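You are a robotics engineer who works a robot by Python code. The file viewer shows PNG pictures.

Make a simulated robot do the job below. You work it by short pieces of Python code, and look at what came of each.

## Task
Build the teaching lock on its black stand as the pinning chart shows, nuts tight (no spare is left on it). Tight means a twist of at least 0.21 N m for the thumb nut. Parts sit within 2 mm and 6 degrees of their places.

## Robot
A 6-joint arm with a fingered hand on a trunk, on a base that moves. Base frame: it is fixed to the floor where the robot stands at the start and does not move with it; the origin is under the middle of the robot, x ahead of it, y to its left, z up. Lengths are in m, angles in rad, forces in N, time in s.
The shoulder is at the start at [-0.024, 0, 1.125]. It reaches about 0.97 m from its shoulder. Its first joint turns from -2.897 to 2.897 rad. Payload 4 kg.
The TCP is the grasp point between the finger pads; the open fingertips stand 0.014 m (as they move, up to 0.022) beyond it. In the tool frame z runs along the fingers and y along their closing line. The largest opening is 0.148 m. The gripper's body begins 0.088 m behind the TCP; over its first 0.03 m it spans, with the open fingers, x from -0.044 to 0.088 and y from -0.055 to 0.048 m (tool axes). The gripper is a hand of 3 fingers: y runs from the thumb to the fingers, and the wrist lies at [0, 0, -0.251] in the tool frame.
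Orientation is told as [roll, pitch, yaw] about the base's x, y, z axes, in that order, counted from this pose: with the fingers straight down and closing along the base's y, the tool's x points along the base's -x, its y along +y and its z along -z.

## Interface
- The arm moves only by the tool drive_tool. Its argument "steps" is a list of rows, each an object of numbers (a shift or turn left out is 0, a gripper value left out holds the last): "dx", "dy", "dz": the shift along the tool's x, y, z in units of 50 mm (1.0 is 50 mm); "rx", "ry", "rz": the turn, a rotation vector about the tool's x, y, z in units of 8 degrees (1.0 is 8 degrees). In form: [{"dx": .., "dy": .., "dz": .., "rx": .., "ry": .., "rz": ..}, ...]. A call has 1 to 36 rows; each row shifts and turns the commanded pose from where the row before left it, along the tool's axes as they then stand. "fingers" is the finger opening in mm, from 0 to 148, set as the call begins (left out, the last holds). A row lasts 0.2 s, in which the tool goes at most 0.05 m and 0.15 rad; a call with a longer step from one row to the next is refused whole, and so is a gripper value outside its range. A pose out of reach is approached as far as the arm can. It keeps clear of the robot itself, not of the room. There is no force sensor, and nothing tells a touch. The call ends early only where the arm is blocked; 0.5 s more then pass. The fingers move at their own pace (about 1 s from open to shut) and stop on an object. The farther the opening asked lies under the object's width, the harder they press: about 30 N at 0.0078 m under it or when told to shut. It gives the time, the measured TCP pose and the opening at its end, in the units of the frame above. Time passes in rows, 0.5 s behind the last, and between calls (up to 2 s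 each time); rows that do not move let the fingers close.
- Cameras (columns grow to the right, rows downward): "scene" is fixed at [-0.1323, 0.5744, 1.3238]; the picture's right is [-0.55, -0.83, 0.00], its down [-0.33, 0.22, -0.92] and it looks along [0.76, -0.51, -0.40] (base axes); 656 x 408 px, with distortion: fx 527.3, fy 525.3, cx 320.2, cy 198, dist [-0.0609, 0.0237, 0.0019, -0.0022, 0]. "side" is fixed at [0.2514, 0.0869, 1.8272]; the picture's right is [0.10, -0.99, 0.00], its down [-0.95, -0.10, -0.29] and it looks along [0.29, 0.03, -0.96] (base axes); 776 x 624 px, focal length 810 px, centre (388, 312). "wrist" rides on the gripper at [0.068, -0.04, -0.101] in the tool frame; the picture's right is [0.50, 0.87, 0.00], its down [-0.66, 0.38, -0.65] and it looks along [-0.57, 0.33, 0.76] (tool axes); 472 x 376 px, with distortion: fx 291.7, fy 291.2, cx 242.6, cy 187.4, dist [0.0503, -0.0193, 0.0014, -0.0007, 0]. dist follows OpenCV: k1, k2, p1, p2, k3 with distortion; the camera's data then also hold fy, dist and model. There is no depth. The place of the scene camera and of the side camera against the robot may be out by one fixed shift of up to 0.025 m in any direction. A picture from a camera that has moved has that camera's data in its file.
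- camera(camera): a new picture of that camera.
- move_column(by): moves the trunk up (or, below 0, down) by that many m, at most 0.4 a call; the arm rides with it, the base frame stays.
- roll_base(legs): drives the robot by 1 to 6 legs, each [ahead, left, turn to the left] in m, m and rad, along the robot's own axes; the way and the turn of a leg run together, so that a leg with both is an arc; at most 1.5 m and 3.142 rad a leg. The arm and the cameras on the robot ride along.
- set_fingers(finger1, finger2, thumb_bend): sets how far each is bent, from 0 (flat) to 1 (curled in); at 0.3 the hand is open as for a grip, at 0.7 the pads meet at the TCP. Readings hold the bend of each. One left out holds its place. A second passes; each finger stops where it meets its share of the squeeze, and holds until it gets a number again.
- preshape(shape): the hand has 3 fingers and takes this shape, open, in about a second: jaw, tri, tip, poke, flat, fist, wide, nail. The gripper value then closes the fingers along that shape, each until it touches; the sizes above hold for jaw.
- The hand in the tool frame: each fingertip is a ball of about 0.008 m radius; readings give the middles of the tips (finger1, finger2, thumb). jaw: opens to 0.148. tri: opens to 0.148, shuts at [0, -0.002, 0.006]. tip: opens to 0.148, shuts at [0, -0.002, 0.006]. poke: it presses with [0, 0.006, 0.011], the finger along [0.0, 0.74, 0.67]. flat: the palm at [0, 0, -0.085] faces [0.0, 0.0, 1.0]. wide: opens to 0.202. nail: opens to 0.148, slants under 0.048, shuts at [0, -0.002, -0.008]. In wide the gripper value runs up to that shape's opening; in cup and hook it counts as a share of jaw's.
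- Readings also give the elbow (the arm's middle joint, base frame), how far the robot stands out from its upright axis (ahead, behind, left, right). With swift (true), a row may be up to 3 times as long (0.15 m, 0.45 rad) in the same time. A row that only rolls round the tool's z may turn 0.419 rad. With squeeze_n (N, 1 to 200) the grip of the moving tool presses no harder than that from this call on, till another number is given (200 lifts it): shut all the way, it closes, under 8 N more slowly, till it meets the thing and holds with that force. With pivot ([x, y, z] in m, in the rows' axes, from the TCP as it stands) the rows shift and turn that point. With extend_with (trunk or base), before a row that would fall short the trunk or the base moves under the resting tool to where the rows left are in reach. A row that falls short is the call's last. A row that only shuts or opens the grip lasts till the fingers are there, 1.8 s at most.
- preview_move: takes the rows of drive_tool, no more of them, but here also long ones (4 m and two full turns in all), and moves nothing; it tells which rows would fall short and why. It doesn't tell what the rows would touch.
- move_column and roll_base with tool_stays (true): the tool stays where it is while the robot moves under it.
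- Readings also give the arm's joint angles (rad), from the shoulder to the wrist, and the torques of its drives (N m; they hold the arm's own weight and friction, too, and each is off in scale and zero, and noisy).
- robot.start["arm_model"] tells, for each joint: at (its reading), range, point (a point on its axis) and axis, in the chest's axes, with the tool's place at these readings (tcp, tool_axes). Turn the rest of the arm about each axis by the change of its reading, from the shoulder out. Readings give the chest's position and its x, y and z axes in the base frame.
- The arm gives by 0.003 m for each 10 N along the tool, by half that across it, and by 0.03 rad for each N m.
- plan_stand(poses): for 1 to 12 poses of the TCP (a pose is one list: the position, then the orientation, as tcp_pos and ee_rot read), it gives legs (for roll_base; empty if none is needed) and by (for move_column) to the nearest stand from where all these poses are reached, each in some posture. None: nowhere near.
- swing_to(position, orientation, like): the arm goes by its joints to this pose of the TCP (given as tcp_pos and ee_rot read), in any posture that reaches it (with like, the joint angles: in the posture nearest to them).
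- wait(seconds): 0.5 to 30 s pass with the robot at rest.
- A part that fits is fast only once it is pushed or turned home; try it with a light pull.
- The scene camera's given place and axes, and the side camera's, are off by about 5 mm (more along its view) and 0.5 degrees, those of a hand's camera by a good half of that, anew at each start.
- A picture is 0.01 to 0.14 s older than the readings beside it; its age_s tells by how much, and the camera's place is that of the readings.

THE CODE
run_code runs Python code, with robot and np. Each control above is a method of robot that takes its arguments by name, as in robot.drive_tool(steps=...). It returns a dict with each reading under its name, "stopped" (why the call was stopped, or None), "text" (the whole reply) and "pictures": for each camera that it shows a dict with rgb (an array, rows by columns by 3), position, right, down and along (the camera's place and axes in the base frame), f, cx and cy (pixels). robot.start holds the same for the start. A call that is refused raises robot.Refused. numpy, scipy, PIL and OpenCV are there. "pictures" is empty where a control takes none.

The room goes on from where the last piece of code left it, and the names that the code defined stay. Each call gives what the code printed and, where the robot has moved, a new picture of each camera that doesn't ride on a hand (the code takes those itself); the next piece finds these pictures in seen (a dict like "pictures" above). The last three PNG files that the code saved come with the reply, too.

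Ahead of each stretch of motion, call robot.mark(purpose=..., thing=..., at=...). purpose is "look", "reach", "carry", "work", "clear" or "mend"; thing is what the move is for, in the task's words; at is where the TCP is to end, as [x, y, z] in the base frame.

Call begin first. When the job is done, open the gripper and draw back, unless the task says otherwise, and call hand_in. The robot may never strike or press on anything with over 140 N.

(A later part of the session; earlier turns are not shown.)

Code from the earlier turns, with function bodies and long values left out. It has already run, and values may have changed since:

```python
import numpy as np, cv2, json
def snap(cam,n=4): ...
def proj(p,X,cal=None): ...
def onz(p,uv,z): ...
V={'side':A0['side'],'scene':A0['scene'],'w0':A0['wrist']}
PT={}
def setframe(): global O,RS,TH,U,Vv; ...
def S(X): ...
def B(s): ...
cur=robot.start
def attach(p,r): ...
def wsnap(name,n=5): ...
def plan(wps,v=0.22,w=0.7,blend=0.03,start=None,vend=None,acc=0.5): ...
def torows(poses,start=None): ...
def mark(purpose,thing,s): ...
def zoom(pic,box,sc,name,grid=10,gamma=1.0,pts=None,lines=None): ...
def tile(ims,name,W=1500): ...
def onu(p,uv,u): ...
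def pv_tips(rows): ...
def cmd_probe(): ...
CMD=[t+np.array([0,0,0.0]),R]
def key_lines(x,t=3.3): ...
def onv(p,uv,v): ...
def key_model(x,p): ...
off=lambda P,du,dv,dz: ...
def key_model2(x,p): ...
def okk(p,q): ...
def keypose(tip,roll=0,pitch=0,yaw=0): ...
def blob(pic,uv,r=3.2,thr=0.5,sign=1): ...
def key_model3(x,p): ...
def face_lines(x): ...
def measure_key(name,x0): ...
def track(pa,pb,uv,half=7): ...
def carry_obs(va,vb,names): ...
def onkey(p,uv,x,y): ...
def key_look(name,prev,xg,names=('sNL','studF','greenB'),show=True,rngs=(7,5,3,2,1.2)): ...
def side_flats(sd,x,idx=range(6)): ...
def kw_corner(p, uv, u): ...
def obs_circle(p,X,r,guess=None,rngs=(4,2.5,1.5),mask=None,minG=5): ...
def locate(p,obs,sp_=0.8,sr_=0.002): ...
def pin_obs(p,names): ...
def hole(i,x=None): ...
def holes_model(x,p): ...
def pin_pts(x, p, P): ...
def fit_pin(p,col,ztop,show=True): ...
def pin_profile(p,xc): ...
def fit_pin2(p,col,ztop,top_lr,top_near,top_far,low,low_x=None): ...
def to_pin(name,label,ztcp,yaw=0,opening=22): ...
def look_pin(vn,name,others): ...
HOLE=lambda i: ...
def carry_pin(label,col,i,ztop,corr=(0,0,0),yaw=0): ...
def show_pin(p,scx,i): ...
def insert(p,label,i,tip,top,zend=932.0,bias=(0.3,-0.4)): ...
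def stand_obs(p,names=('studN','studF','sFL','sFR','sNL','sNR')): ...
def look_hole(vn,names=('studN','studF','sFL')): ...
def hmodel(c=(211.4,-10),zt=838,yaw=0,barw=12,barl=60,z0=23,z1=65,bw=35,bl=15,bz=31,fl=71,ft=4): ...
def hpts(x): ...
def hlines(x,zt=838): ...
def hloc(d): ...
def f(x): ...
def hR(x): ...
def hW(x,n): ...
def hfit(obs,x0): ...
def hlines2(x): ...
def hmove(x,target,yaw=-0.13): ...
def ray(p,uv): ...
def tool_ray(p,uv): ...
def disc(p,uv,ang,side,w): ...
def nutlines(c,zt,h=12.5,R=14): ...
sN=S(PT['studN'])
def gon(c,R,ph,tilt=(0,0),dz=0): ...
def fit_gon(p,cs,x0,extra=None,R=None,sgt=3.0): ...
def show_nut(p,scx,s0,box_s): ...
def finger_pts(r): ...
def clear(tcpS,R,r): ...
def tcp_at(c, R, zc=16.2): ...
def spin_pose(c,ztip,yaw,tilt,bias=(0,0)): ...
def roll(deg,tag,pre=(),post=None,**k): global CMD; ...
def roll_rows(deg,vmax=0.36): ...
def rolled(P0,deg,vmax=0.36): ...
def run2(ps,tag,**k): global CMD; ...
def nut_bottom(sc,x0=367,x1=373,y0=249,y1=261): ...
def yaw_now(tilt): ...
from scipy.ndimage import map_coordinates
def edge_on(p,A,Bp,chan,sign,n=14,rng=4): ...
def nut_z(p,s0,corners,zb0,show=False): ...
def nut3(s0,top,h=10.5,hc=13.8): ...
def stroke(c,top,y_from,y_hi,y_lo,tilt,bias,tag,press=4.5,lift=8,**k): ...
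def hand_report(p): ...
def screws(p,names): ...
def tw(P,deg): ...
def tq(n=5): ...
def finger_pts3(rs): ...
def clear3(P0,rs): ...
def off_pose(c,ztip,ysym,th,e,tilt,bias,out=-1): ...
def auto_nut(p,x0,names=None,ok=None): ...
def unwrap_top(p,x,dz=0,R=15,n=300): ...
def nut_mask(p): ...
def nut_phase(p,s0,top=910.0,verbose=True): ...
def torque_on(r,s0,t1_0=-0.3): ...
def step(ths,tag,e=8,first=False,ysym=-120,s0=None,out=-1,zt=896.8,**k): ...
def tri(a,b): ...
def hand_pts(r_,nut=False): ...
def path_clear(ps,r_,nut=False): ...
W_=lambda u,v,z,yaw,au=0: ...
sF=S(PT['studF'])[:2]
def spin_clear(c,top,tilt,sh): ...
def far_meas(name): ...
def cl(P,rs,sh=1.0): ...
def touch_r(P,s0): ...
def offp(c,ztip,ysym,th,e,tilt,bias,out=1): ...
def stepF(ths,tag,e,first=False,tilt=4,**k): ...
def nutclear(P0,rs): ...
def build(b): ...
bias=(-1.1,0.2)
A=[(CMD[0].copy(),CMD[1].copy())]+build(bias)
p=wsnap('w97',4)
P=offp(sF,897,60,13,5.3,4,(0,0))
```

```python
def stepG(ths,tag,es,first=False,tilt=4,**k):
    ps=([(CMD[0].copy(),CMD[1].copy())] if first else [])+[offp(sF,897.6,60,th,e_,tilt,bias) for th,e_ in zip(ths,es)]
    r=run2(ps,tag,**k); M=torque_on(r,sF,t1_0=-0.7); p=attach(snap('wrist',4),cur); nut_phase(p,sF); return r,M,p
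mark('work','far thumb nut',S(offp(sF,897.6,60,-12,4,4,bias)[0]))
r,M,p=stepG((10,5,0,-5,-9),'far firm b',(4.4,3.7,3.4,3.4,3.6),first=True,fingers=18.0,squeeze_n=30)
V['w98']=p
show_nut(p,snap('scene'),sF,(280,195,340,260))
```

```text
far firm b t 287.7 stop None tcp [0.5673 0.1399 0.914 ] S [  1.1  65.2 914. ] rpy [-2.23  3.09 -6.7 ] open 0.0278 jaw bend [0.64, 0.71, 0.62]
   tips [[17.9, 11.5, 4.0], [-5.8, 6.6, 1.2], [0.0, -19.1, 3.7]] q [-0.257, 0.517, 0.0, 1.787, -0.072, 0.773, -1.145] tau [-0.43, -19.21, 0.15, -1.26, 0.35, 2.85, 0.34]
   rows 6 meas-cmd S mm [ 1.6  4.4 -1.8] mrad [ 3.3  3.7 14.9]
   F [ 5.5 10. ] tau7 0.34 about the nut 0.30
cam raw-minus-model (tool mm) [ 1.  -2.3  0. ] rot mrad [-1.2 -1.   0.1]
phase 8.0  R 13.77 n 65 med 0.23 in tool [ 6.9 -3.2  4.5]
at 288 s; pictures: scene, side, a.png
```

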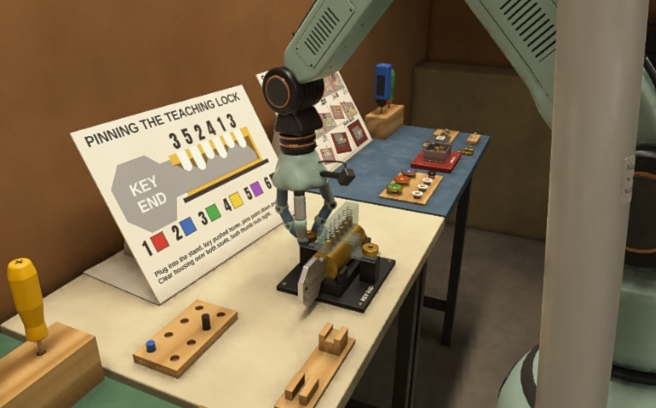

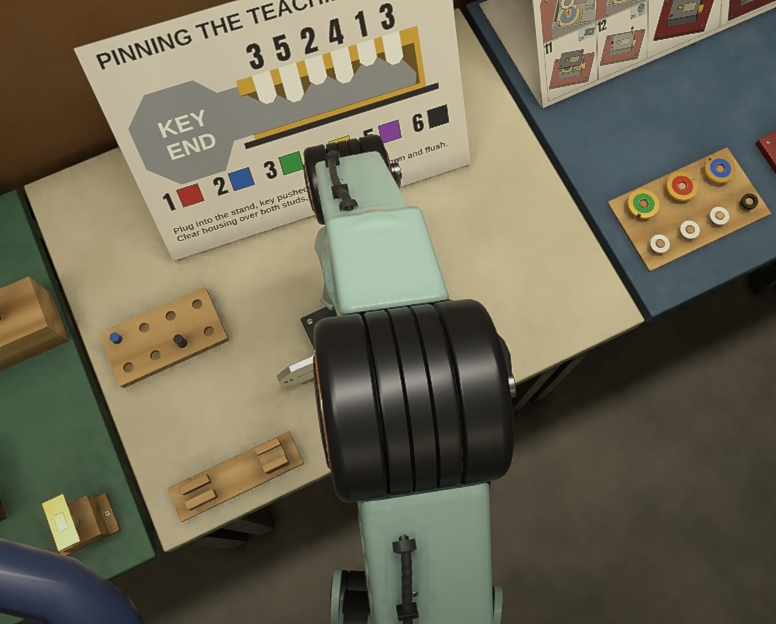

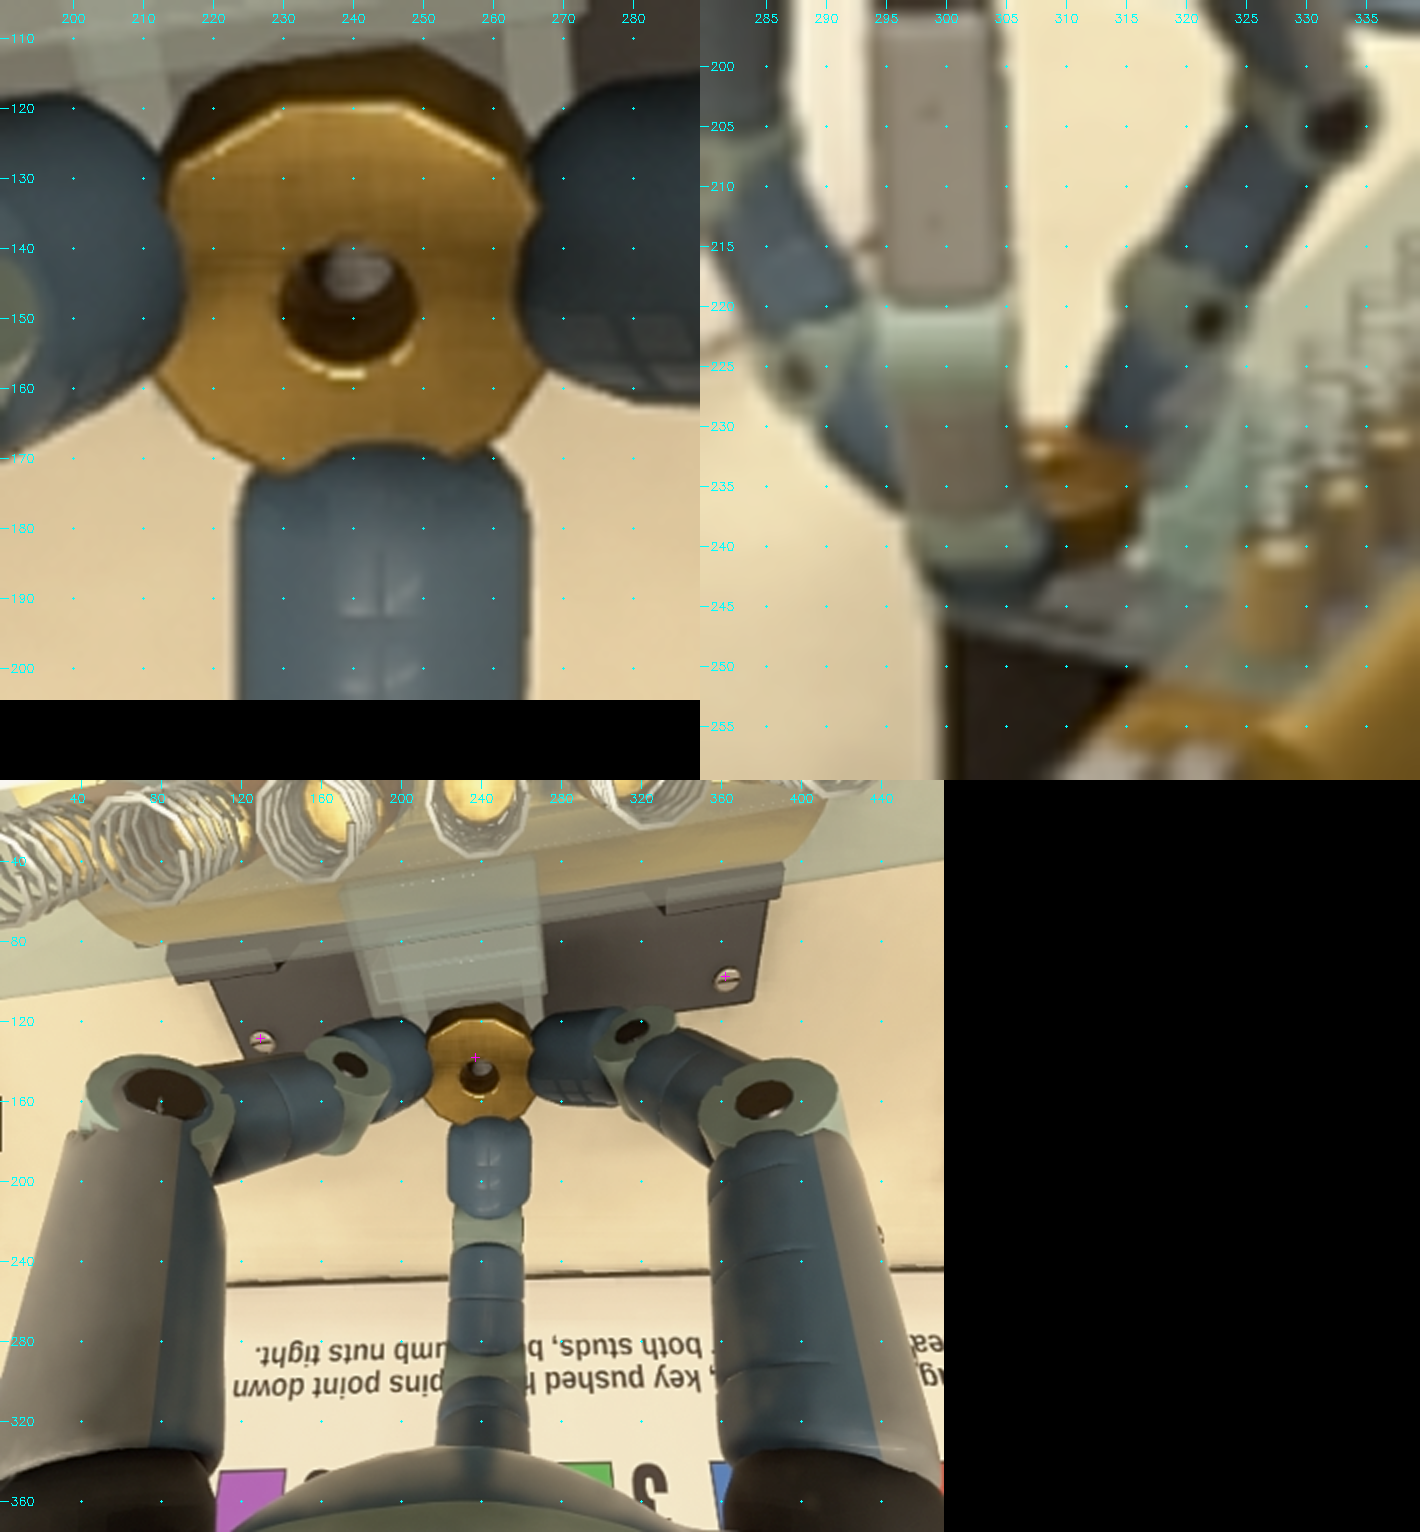

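```python
r,M,p=stepG((-13,-16),'far firm c',(3.8,4.2))
V['w99']=p
show_nut(p,snap('scene'),sF,(280,195,340,260))
```

```text
far firm c t 288.4 stop None tcp [0.5674 0.1379 0.9141] S [  2.9  64.2 914.1] rpy [ -2.52   2.58 -13.24] open 0.0282 jaw bend [0.64, 0.71, 0.62]
   tips [[18.9, 10.2, 4.4], [-6.3, 5.8, 0.9], [0.0, -19.1, 3.7]] q [-0.255, 0.517, 0.0, 1.785, -0.072, 0.773, -1.033] tau [-0.73, -18.85, 0.2, -1.58, 0.62, 2.93, 0.39]
   rows 2 meas-cmd S mm [ 2.8  3.  -1.7] mrad [ 6.9  1.9 23.1]
   F [ 6.2 10. ] tau7 0.39 about the nut 0.37
cam raw-minus-model (tool mm) [1.2 1.  0.2] rot mrad [3.  1.5 1.4]
phase 3.7  R 13.79 n 65 med 0.18 in tool [ 7.2 -3.4  4.6]
at 288 s; pictures: scene, side, a.png
```

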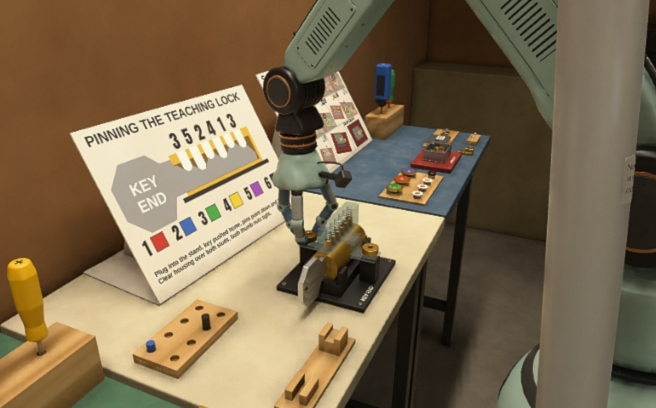

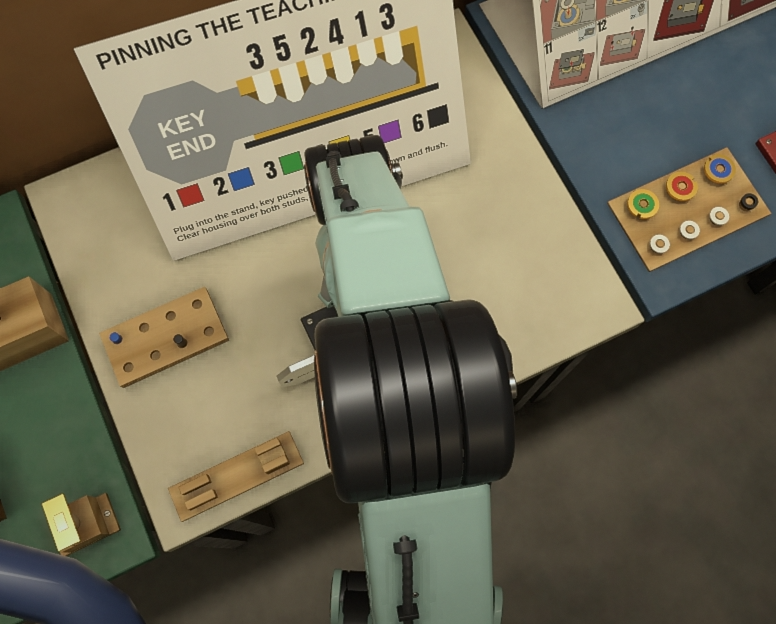

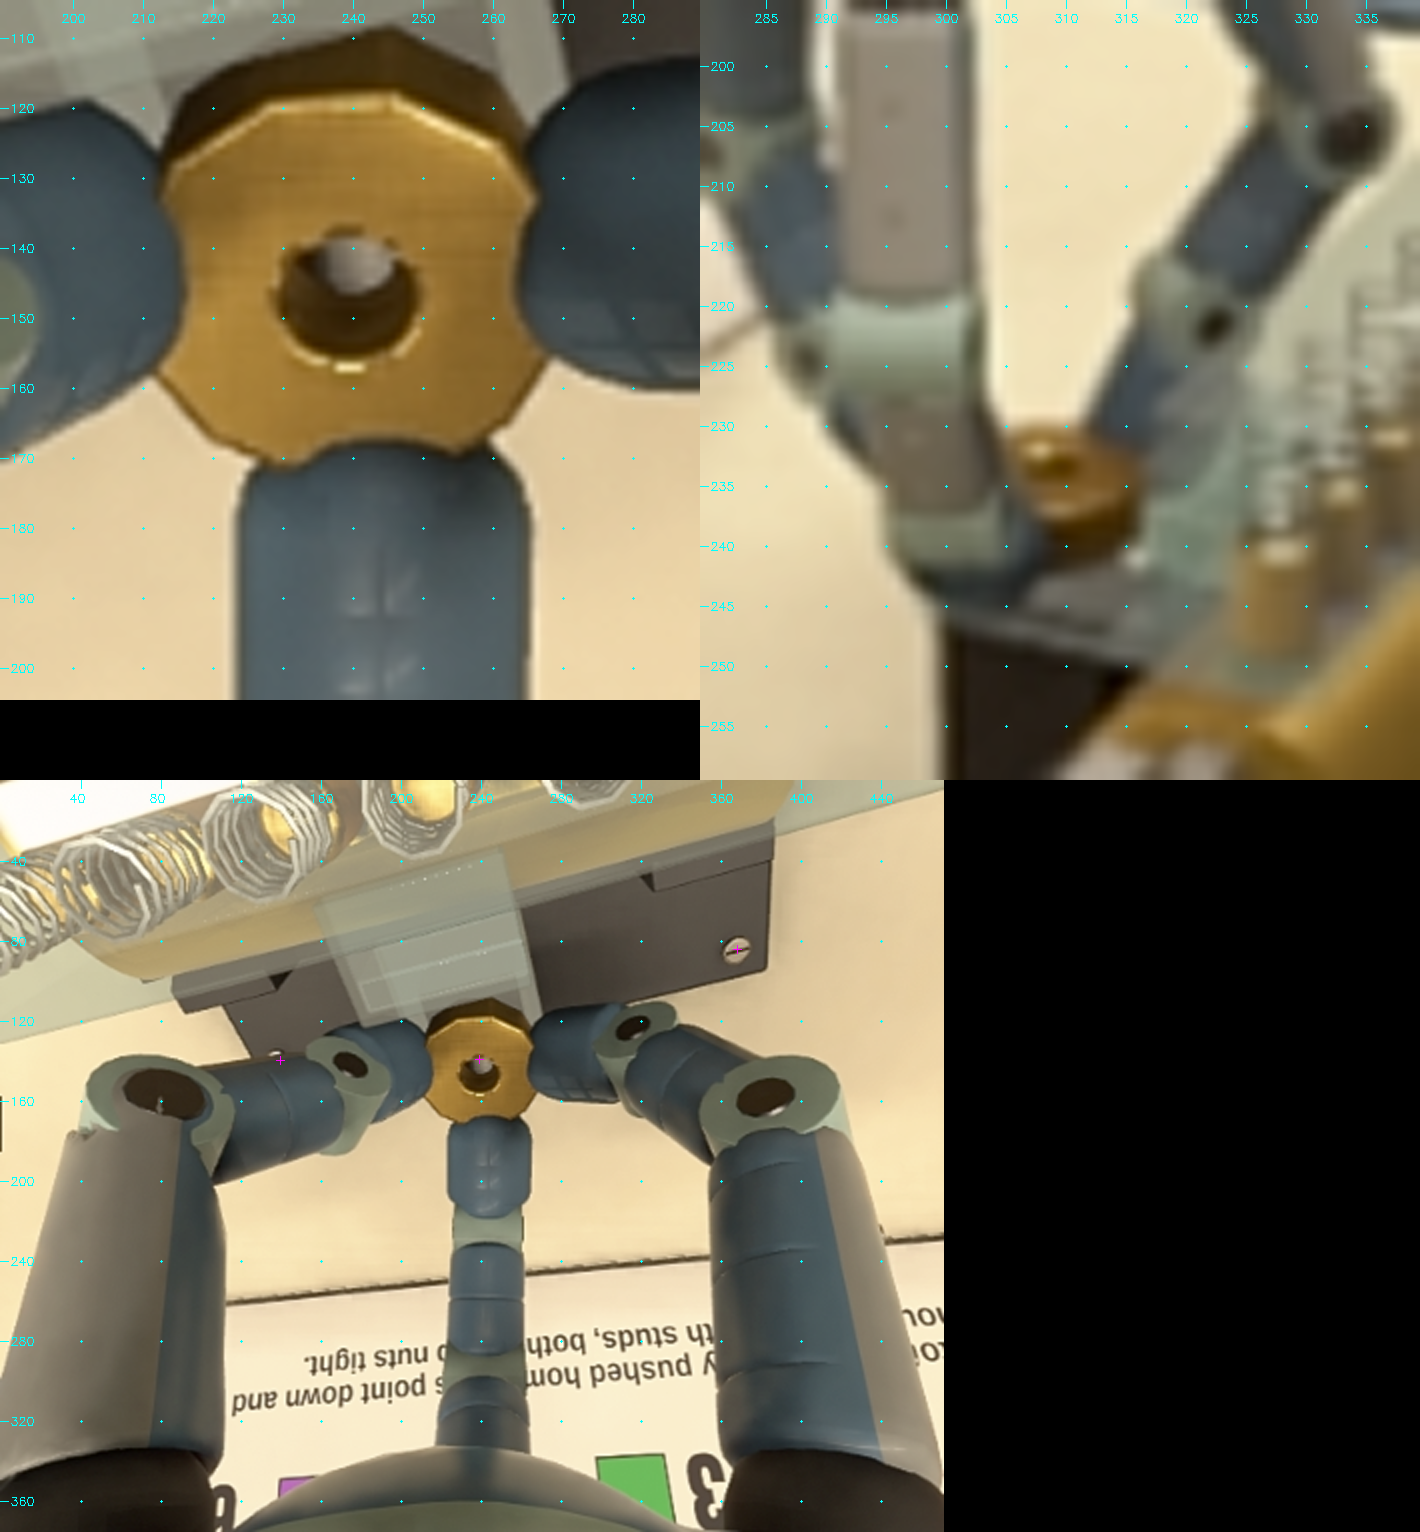

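```python
for k in ['w%d'%i for i in range(62,79)]:
    q=V[k]
    yaw=np.degrees(np.arctan2(*(RS.T@q['Rt'])[[1,0],1]))-90
    try:
        print(k,np.round(S(q['tcp']),1),'yaw %.0f'%yaw,np.round(q['tips'][2]*1000,0),end=' '); nut_phase(q,sN)
    except Exception as e: print('no fit',e)
tile([zoom(V['w%d'%i],(190,100,290,200),3,None,gamma=0.8,grid=50) for i in range(63,79)],'a.png',W=1500)
```

```text
w62 [  1.9 -57.7 926.1] yaw -192 [  0. -11.   7.] phase 2.7  R 13.66 n 16 med 0.08 in tool [-2.6  2.4 16. ]
w63 [ -2.1 -57.2 937. ] yaw -116 [  0. -10.   7.] phase 2.5  R 13.65 n 42 med 0.07 in tool [-1.2  2.4 26.2]
w64 [  0.3 -56.1 914.6] yaw -114 [ -0. -24.   6.] phase 3.6  R 13.89 n 105 med 0.23 in tool [-1.5  0.7  4.5]
w65 [ -0.9 -58.5 912.9] yaw -125 [  0. -18.   6.] phase 27.6  R 13.66 n 72 med 0.63 in tool [-1.1  2.   3.8]
w66 [  2.1 -65.9 914.8] yaw -100 [ -0. -28.   6.] phase 25.0  R 13.81 n 120 med 0.17 in tool [ 8.1 -3.1  5. ]
w67 [ -2.  -67.  913.1] yaw -125 [  0. -20.   4.] phase 24.3  R 13.76 n 72 med 0.10 in tool [ 9.  -4.2  3.8]
w68 [ -9.4 -75.6 915. ] yaw -144 [-1. -6.  1.] phase 27.6  R 13.96 n 79 med 0.19 in tool [16.3 -8.3  5.4]
w69 [ -9.4 -75.6 915. ] yaw -144 [-1. -6.  1.] phase 29.7  R 13.84 n 82 med 0.19 in tool [16.4 -5.9  6.8]
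w70 [  2.  -65.9 915.1] yaw -101 [  0. -28.   6.] phase 20.3  R 13.92 n 120 med 0.15 in tool [ 6.9 -2.5  5.5]
w71 [ -3.8 -64.3 914.6] yaw -141 [ -0. -19.   5.] phase 8.5  R 13.79 n 71 med 0.13 in tool [ 5.7 -1.9  4.9]
w72 [ -3.8 -64.3 914.6] yaw -141 [ -0. -19.   5.] phase 8.3  R 13.78 n 71 med 0.12 in tool [ 5.7 -1.9  4.9]
w73 [ -3.8 -64.3 914.6] yaw -141 [ -0. -19.   5.] phase 10.0  R 13.38 n 85 med 0.15 in tool [10.6 -5.2  5.2]
w74 [ -1.  -60.6 915.8] yaw -109 [  0. -26.   6.] phase 10.1  R 13.95 n 120 med 0.22 in tool [2.2 0.7 5.9]
w75 [ -1.9 -62.6 914.1] yaw -127 [  0. -18.   5.] phase 6.2  R 13.81 n 75 med 0.32 in tool [ 3.  -0.5  4.3]
w76 [ -2.6 -61.1 914.4] yaw -134 [  0. -18.   4.] phase 6.2  R 13.79 n 72 med 0.19 in tool [ 3.6 -0.2  4.6]
w77 [ -2.6 -61.1 914.4] yaw -134 [  0. -18.   4.] phase 6.9  R 13.73 n 69 med 0.21 in tool [ 4.  -0.5  3.6]
w78 [ -1.2 -63.6 935.7] yaw -122 [  0. -25.   6.] phase 4.1  R 13.77 n 120 med 0.14 in tool [ 3.7 -2.1 26. ]
at 288 s; pictures: a.png
```

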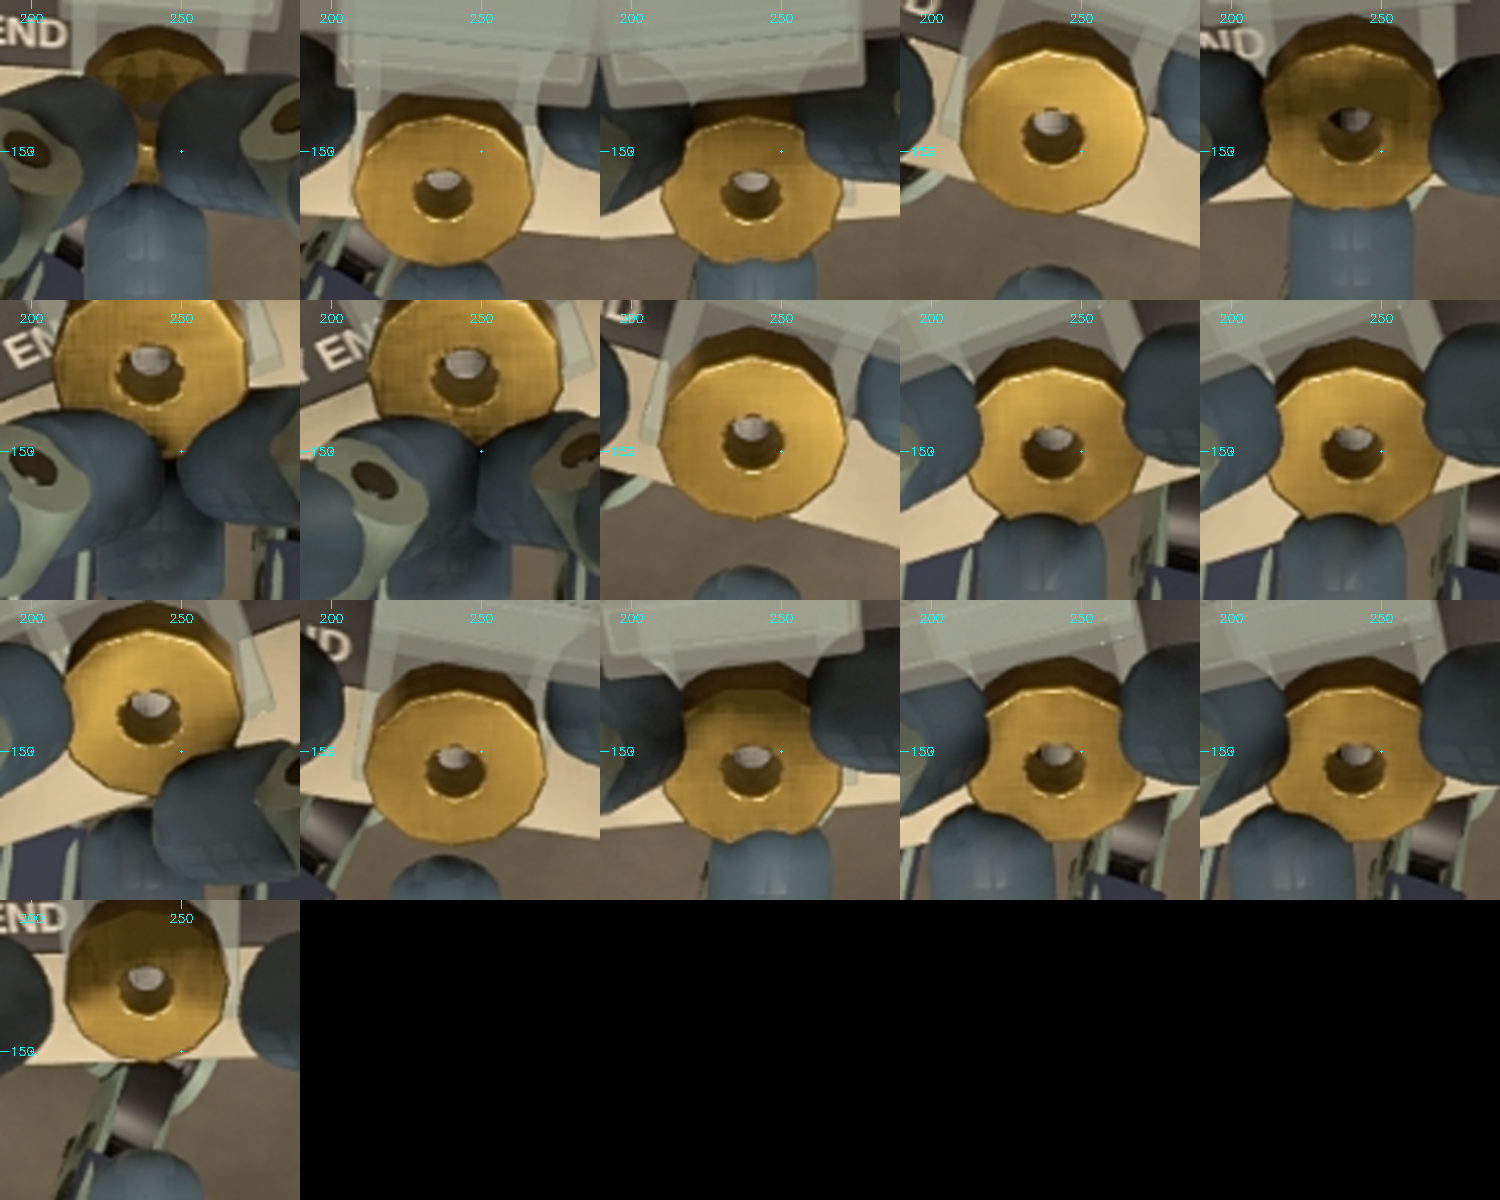

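```python
A=[offp(sF,z,60,th,e,t_,bias) for z,th,e,t_ in ((897.8,-15,6.8,4),(900,-12,6.5,4),(909,-6,6,4),(926,-1,7,3.5),(950,0,8,2),(978,0,4,0.5))]
print([(cl(offp(sF,z,60,th,e,t_,(0,0)),(28.7,)*3)['bridge'][0],cl(offp(sF,z,60,th,e,t_,(0,0)),(28.7,)*3)['bar'][0]) for z,th,e,t_ in ((897.8,-15,6.8,4),(900,-12,6.5,4),(909,-6,6,4),(926,-1,7,3.5),(950,0,8,2),(978,0,4,0.5))])
end=W_(0,-75,1070,60)
Bk=plan([W_(0,45,1030,60),end],start=A[-1],blend=0.04,acc=0.9)
print(np.round([S(q[0]) for q in A+Bk],0).tolist(),path_clear(A[3:]+Bk,28.7))
pv=robot.preview_move(steps=torows(A+Bk))['text']; print(pv[:200])
if pv.startswith('every row'):
    mark('clear','teaching lock',(0,-75,1070))
    r=run2(A+Bk,'draw back',fingers=42.0,squeeze_n=200)
    p=wsnap('w100',8); sc=snap('scene',8); sd=snap('side',8)
    zoom(p,(60,0,420,240),4,'a.png',grid=20,gamma=0.8)
    tile([zoom(sc,(270,190,405,320),6,None,gamma=0.8,grid=10),zoom(sd,(270,255,480,435),4,None,gamma=0.8,grid=10)],'b.png',W=1800)
```

```text
[(2.2, 3.8), (3.3, 6.2), (5.6, 14.1), (13.7, 20.7), (33.5, 27.6), (58.8, 37.5)]
[[1.0, 64.0, 916.0], [0.0, 64.0, 918.0], [-0.0, 63.0, 927.0], [-1.0, 64.0, 944.0], [-1.0, 65.0, 968.0], [-1.0, 60.0, 996.0], [-1.0, 53.0, 1013.0], [0.0, 23.0, 1037.0], [0.0, -18.0, 1051.0], [-0.0, -57.0, 1064.0], [-0.0, -75.0, 1070.0]] {'bridge': (14.1, 0), 'bar': (21.9, 0), 'flange': (32.5, 0), 'key': (43.1, 0), 'tray': (167.1, 0), 'black': (199.4, 0), 'blue': (278.3, 0), 'block': (328.8, 0), 'driver': (359.6, 0), 'chart': (126.7, 0)}
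every row is in reach
fingertips at the last pose, as now bent (base frame): [[0.429, 0.075, 1.065], [0.454, 0.072, 1.069], [0.449, 0.047, 1.066]]
draw back t 291.0 stop None tcp [0.4499 0.065  1.068 ] S [   3.7  -74.  1068. ] rpy [ 0.06 -0.06  1.72] open 0.0415 jaw bend [0.59, 0.59, 0.59]
   tips [[25.1, 14.4, 5.3], [-25.9, 14.2, 5.8], [-0.2, -29.3, 6.6]] q [-0.133, -0.059, 0.0, 2.14, -0.019, 0.925, -1.457] tau [-0.53, -8.85, -0.06, -6.45, -0.08, 0.1, -0.01]
   rows 11 meas-cmd S mm [ 3.7  1.  -2. ] mrad [1.4 0.4 3.9]
cam raw-minus-model (tool mm) [ 2.4 -2.  -2.2] rot mrad [-2.9  0.2 -0.6]
at 291 s; pictures: scene, side, a.png, b.png
```

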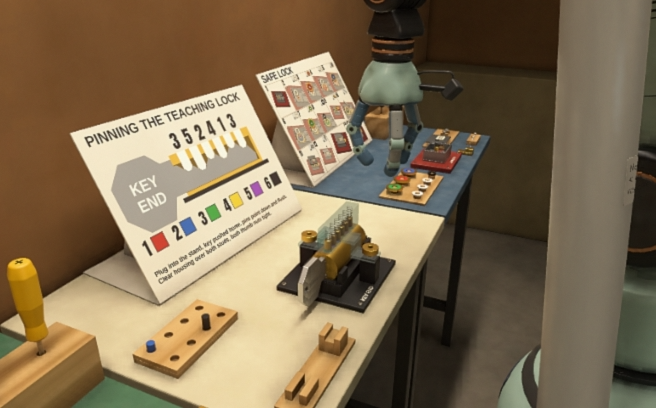

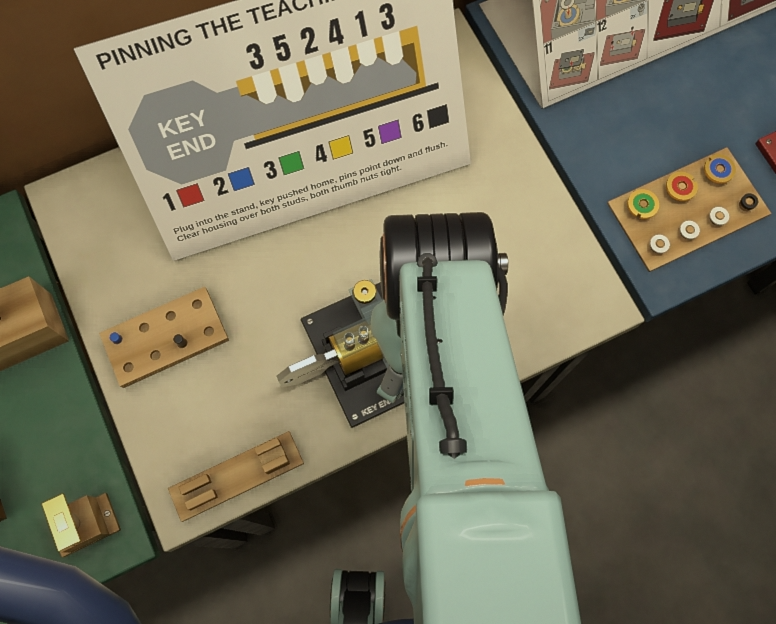

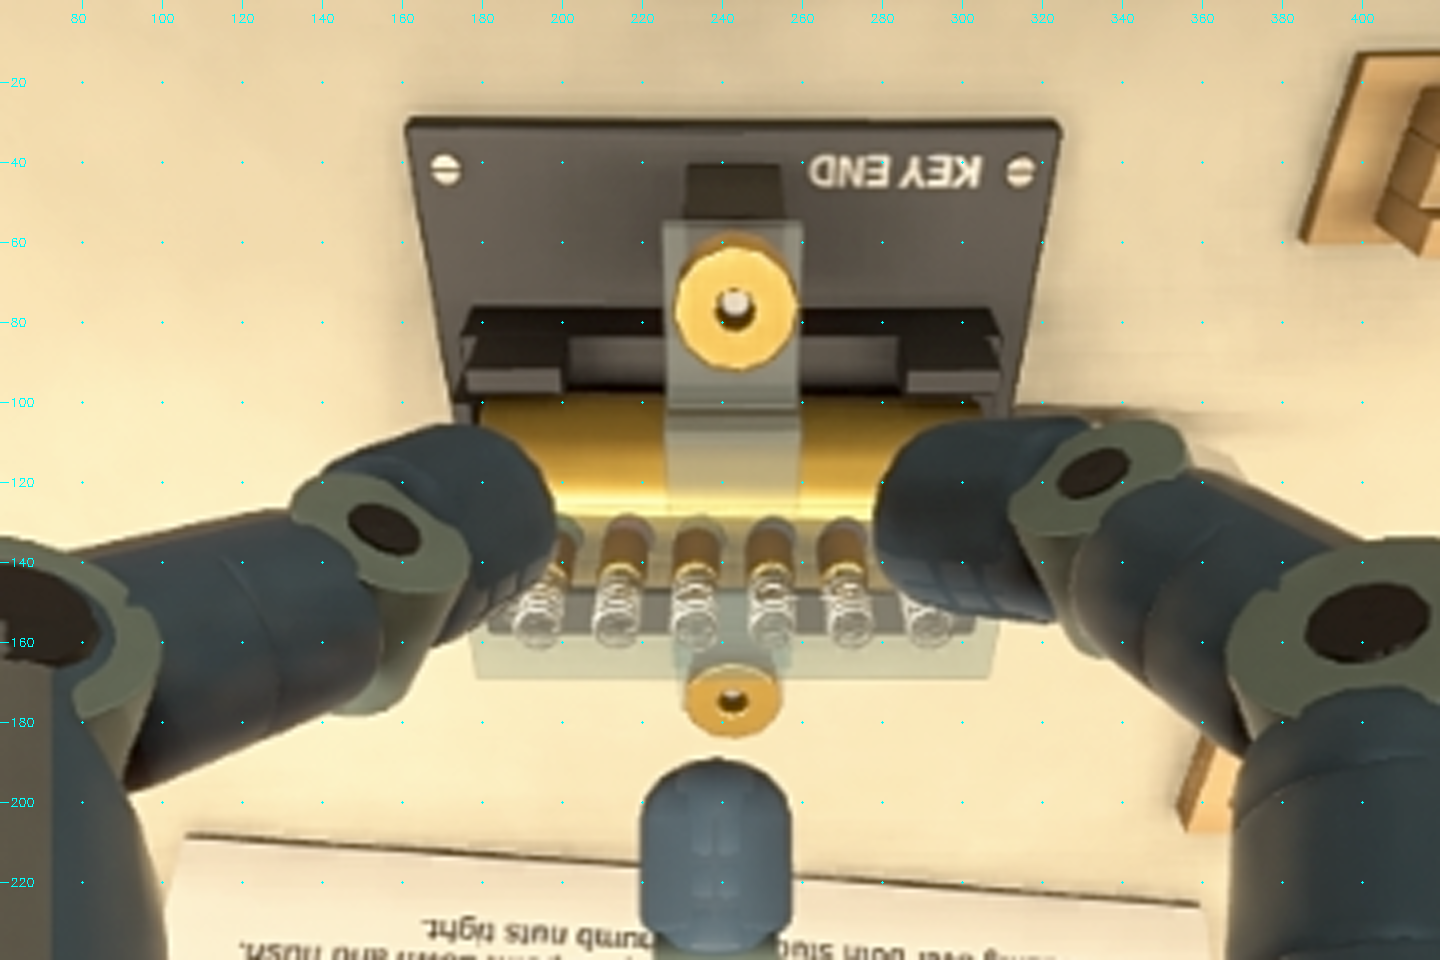

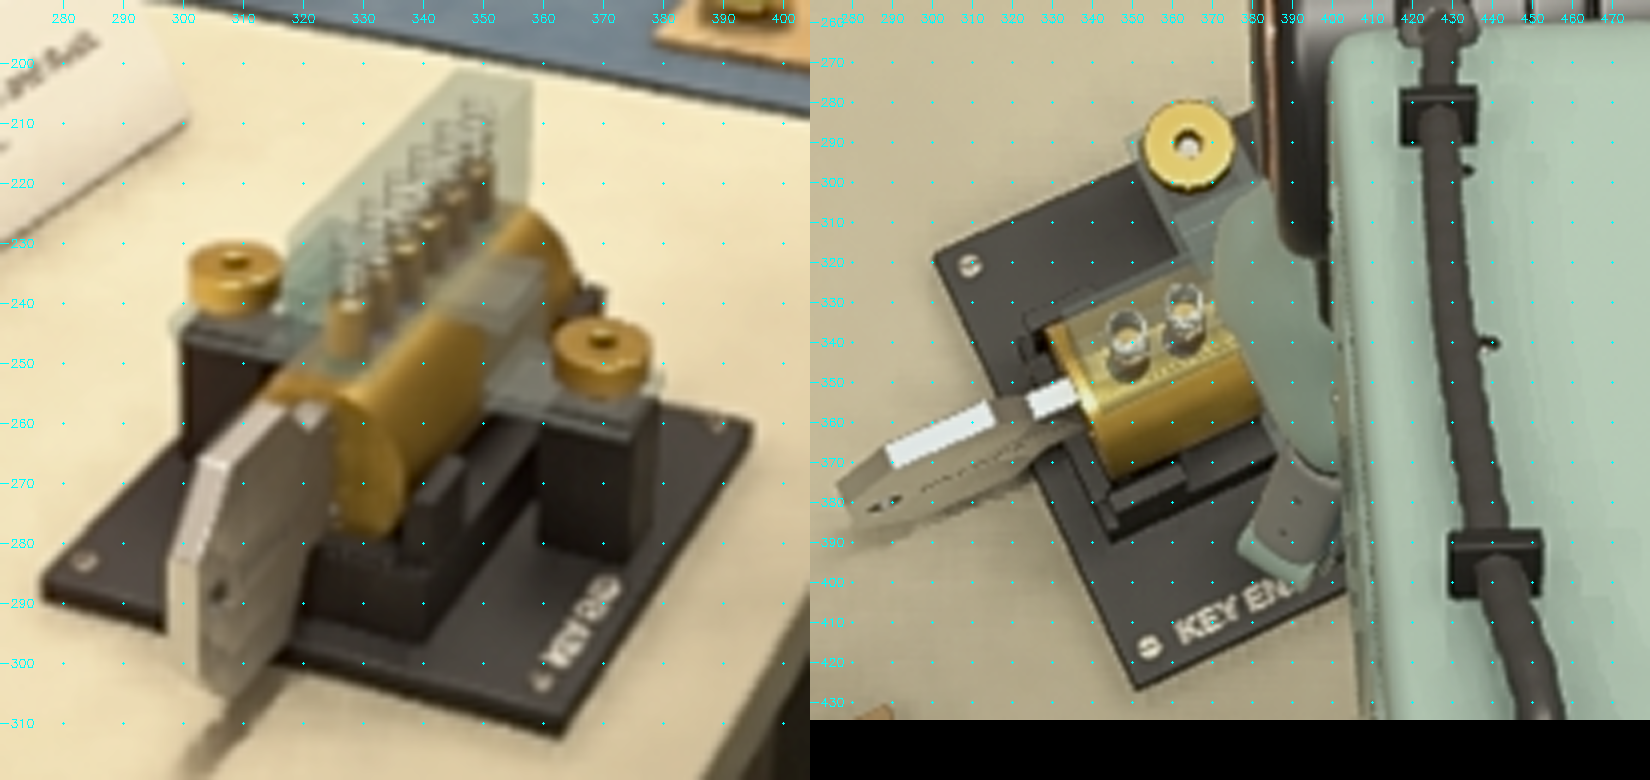

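```python
PT['nNt']=B((sN[0],sN[1],910)); PT['nFt']=B((sF[0],sF[1],910))
o={}
for n,g_ in (('sNR',(170.7,41.8)),('sNL',(314.6,42.4))): o[n]=np.array(g_)
for n,g_ in (('nNt',(243.3,76.3)),('nFt',(242.6,174.5))): o[n]=np.array(g_)
locate(p,o,sp_=3,sr_=0.004)
for uv,z,nom in (((225.2,54.7),890.2,(15.75,-69.5)),((260.2,54.9),890.2,(-15.75,-69.5)),((178.2,169.2),954.7,(59.6,11.5)),((306.7,169.3),954.7,(-59.6,11.5))):
    print('housing corner off by',np.round(S(onz(p,uv,z/1000))[:2]-nom,1))
def dif(a,b):
    a=cv2.GaussianBlur(a.astype(np.float32),(0,0),0.8); b=cv2.GaussianBlur(b.astype(np.float32),(0,0),0.8); b*=np.median(a/(b+1e-3)); return np.clip(np.abs(a-b)*4,0,255).astype(np.uint8)
s0_=robot.start['pictures']
tile([s0_['scene']['rgb'],sc['rgb'],dif(s0_['scene']['rgb'],sc['rgb']),dif(V['sc_k']['rgb'],sc['rgb'])],'a.png',W=1400)
tile([s0_['side']['rgb'],sd['rgb']],'b.png',W=1600)
zoom(p,(165,40,320,190),8,'c.png',grid=10,gamma=0.9)
```

```text
locate res 0.39 true tcp [   3.37  -73.57 1068.84] true-cmd [ 3.37  1.43 -1.16] rot [-2.   0.4  2.3]
housing corner off by [0.5 1.5]
housing corner off by [0.1 1.6]
housing corner off by [0.8 2.4]
housing corner off by [0.  2.4]
at 291 s; pictures: a.png, b.png, c.png
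```

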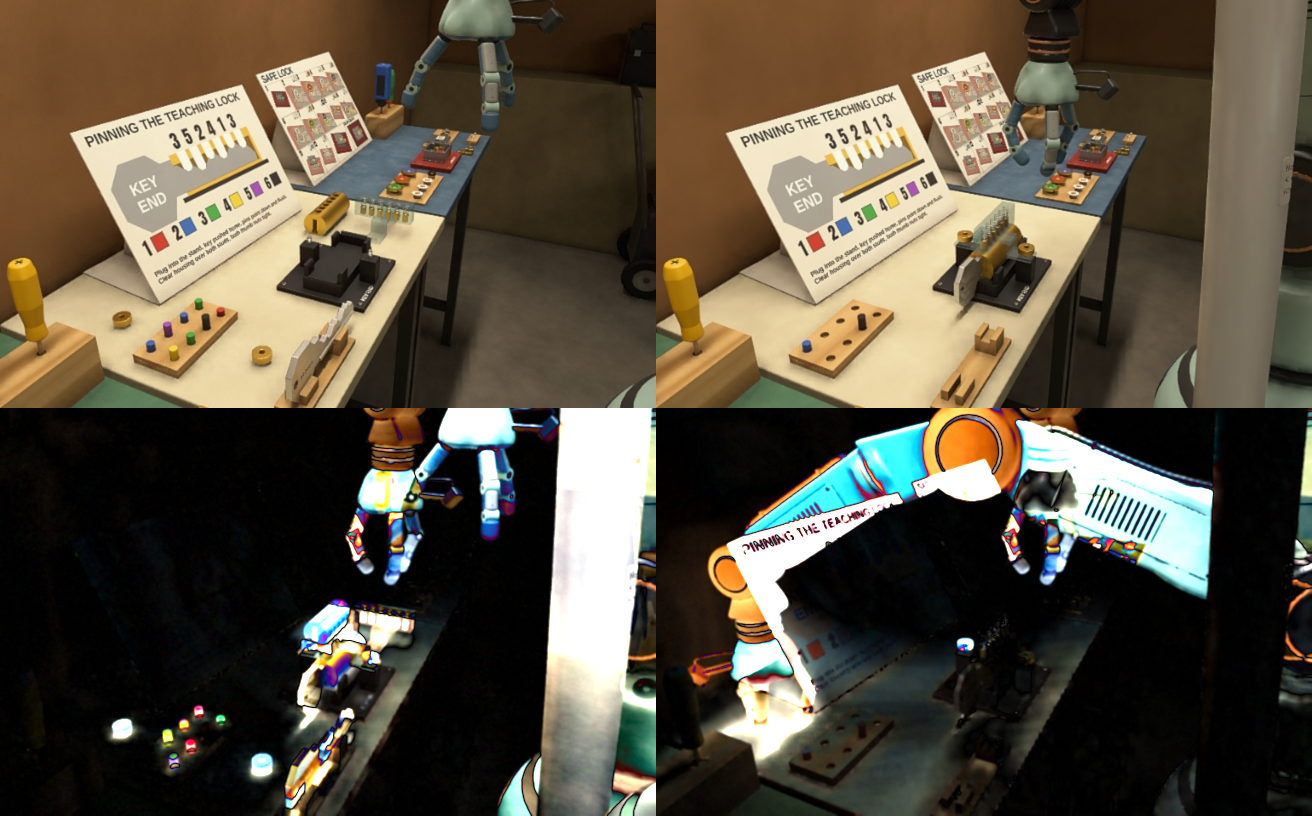

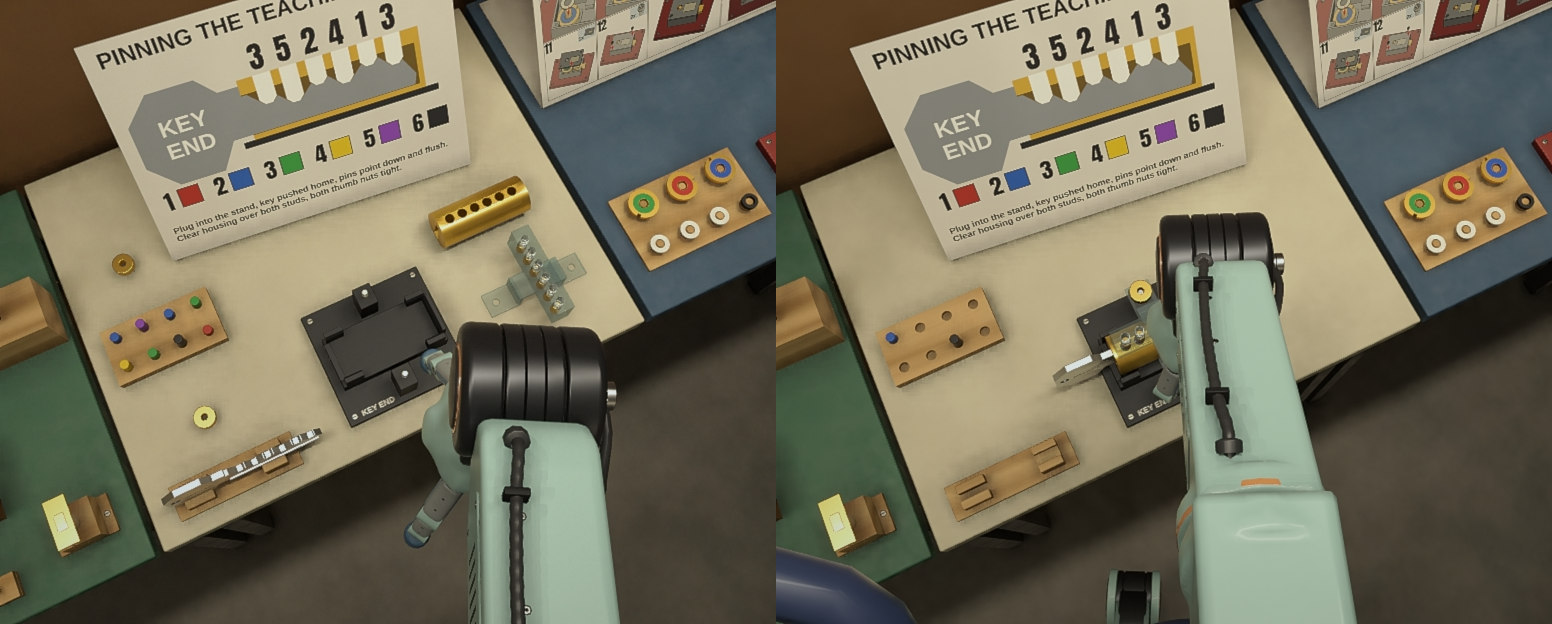

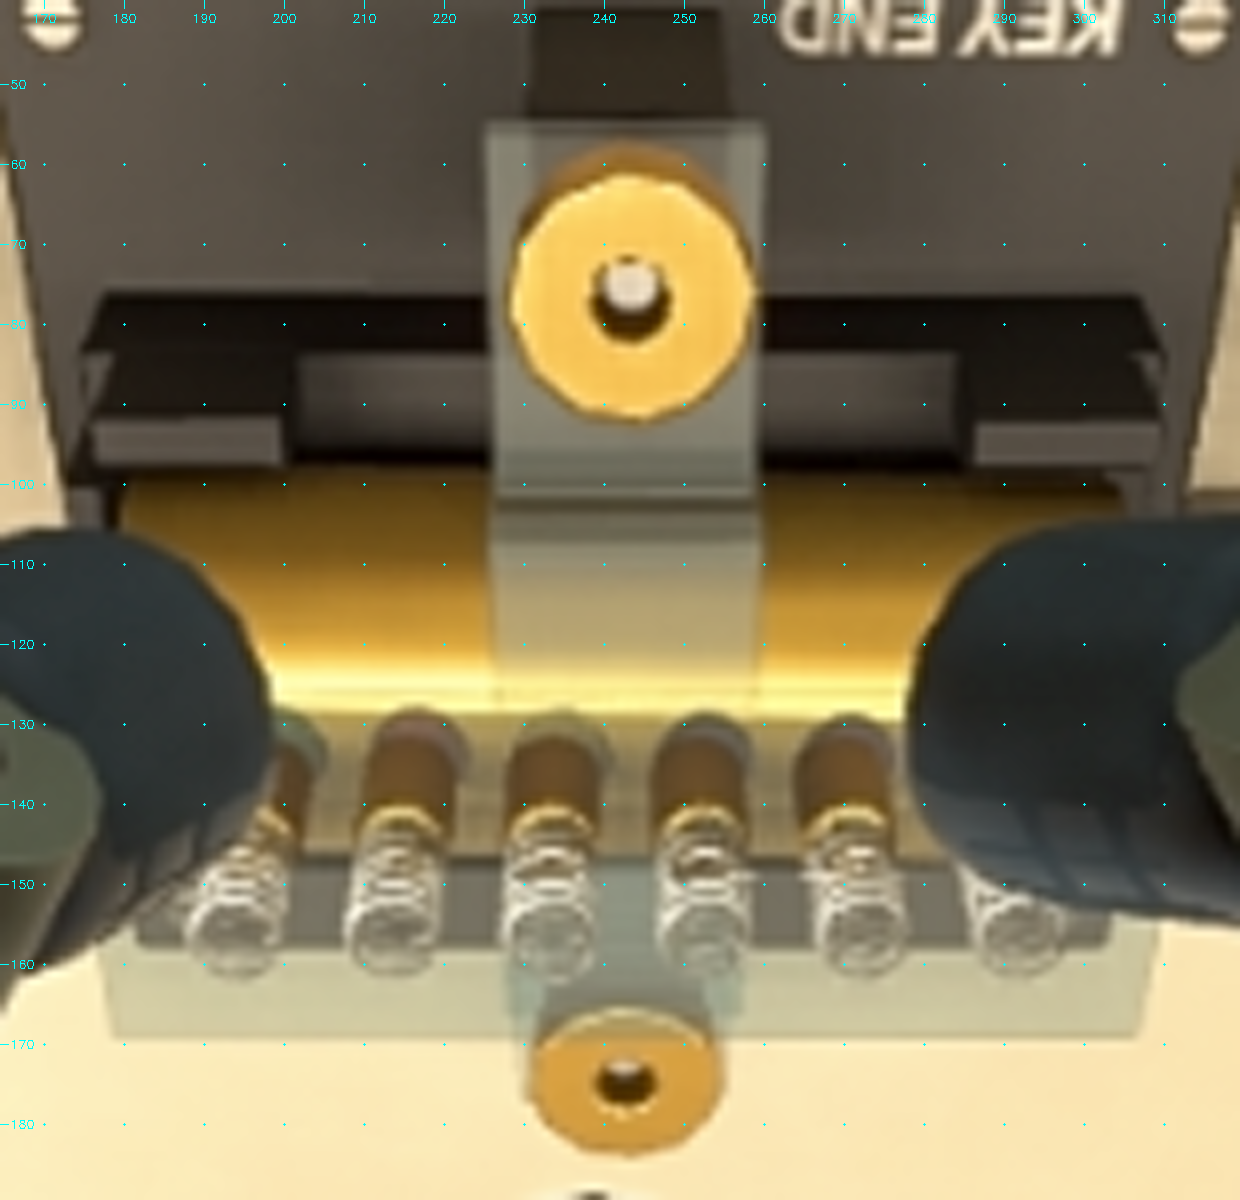

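```python
def edge_y(q,x,y0,rng=5):
    lum=q['rgb'].astype(float).mean(2); ys=np.arange(y0-rng,y0+rng,0.05)
    v=np.mean([map_coordinates(lum,[ys,np.full(len(ys),x+d)],order=1) for d in (-1,0,1)],0); g=np.abs(v[20:]-v[:-20]); k=g.argmax()
    m=g>0.6*g[k]; lo=k
    while lo>0 and m[lo-1]: lo-=1
    hi=k
    while hi<len(g)-1 and m[hi+1]: hi+=1
    return (ys[lo:hi+1]*g[lo:hi+1]).sum()/g[lo:hi+1].sum()+0.5,g[k]
def meas_edge(q,v0,z,us,rng=4):
    out=[]
    for u in us:
        c=proj(q,B((u,v0,z)))[0]
        if not(3<c[0]<468 and 6<c[1]<370): continue
        y,g=edge_y(q,c[0],c[1],rng); out.append(S(onz(q,(c[0],y),z/1000))[1])
    return np.round(out,2)
def relocate(k,s0,top,scr):
    q=dict(V[k]); q.pop('d',None)
    ph,tp=nut_phase(q,s0,top); PT['tmpn']=B((s0[0],s0[1],top)); o={'tmpn':proj(q,q['tcp']+q['Rt']@tp/1000)[0]}
    for n in scr:
        c,r_,e,kk=obs_circle(q,PT[n],3.9,None,rngs=(4,3,2,1.2)); o[n]=c; print('  ',n,np.round(c,1),round(r_,2),round(e,2))
    locate(q,o,sp_=2,sr_=0.002); return q
ims=[]
for k,s0,top,scr,sg in (('w78',sN,910,('sNL','sNR'),-1),('w74',sN,910,('sNL',),-1),('w98',sF,910,('sFL','sFR'),1),('w97',sF,910,('sFR',),1)):
    print(k); q=relocate(k,s0,top,scr); V[k+'r']=q
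    print('  bridge edge',meas_edge(q,sg*33.5+1.3,920.9,(-13,-10,10,13),3.5)-sg*33.5,' bar edge',meas_edge(q,sg*11.5+1.3,954.7,(-56,-50,-44,44,50,56),5)-sg*11.5)
    L_=[np.array([[-15.75,sg*11.5,920.9],[-15.75,sg*33.5,920.9],[15.75,sg*33.5,920.9],[15.75,sg*11.5,920.9]]),np.array([[-59.6,sg*11.5,954.7],[0,sg*11.5,954.7],[59.6,sg*11.5,954.7]]),np.array([[-15.75,sg*33.5,895.2],[-15.75,sg*69.5,895.2],[15.75,sg*69.5,895.2],[15.75,sg*33.5,895.2]])]
    ims.append(zoom(q,(170,30,320,185),5,None,gamma=0.8,grid=20,lines=L_))
tile(ims,'a.png',W=1550)
```

```text
w78
phase 4.1  R 13.77 n 120 med 0.14 in tool [ 3.7 -2.1 26. ]
   sNL [134.5 105.6] 1.82 0.46
   sNR [347.2 100.6] 3.32 0.07
locate res 1.87 true tcp [ -0.37 -61.68 935.63] true-cmd [  -0.37   13.32 -134.37] rot [   4.8  -77.7 3105.4]
  bridge edge [0.18 2.27 0.66 0.59]  bar edge [0.18 0.22 0.19 0.67 0.69 0.68]
w74
phase 10.1  R 13.95 n 120 med 0.22 in tool [2.2 0.7 5.9]
   sNL [116.8  98.3] 2.3 0.41
locate res 1.3 true tcp [ -1.27 -59.49 913.53] true-cmd [  -1.27   15.51 -156.47] rot [    8.3    78.3 -2940.3]
  bridge edge [0.32 0.25 0.36 0.41]  bar edge [0.8  0.97 0.4  0.65]
w98
phase 8.0  R 13.77 n 65 med 0.23 in tool [ 6.9 -3.2  4.5]
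   sFL [363.3  99.6] 3.36 0.11
   sFR [130.6 128.7] 2.37 0.35
locate res 1.31 true tcp [  1.78  64.15 913.31] true-cmd [   1.78  139.15 -156.69] rot [ -63.2   -2.3 -139.3]
  bridge edge [0.83 1.06 2.21 1.44]  bar edge [0.81 0.87 1.44]
w97
phase 14.5  R 13.75 n 120 med 0.20 in tool [ 5.3 -1.8  4.4]
   sFR [112.8  93. ] 3.38 0.09
locate res 0.19 true tcp [ -0.29  62.04 913.48] true-cmd [  -0.29  137.04 -156.52] rot [-69.3   8.8 231.4]
  bridge edge [1.03 1.09 2.31 1.02]  bar edge [0.93 1.35 1.38 1.44]
at 291 s; pictures: a.png
```

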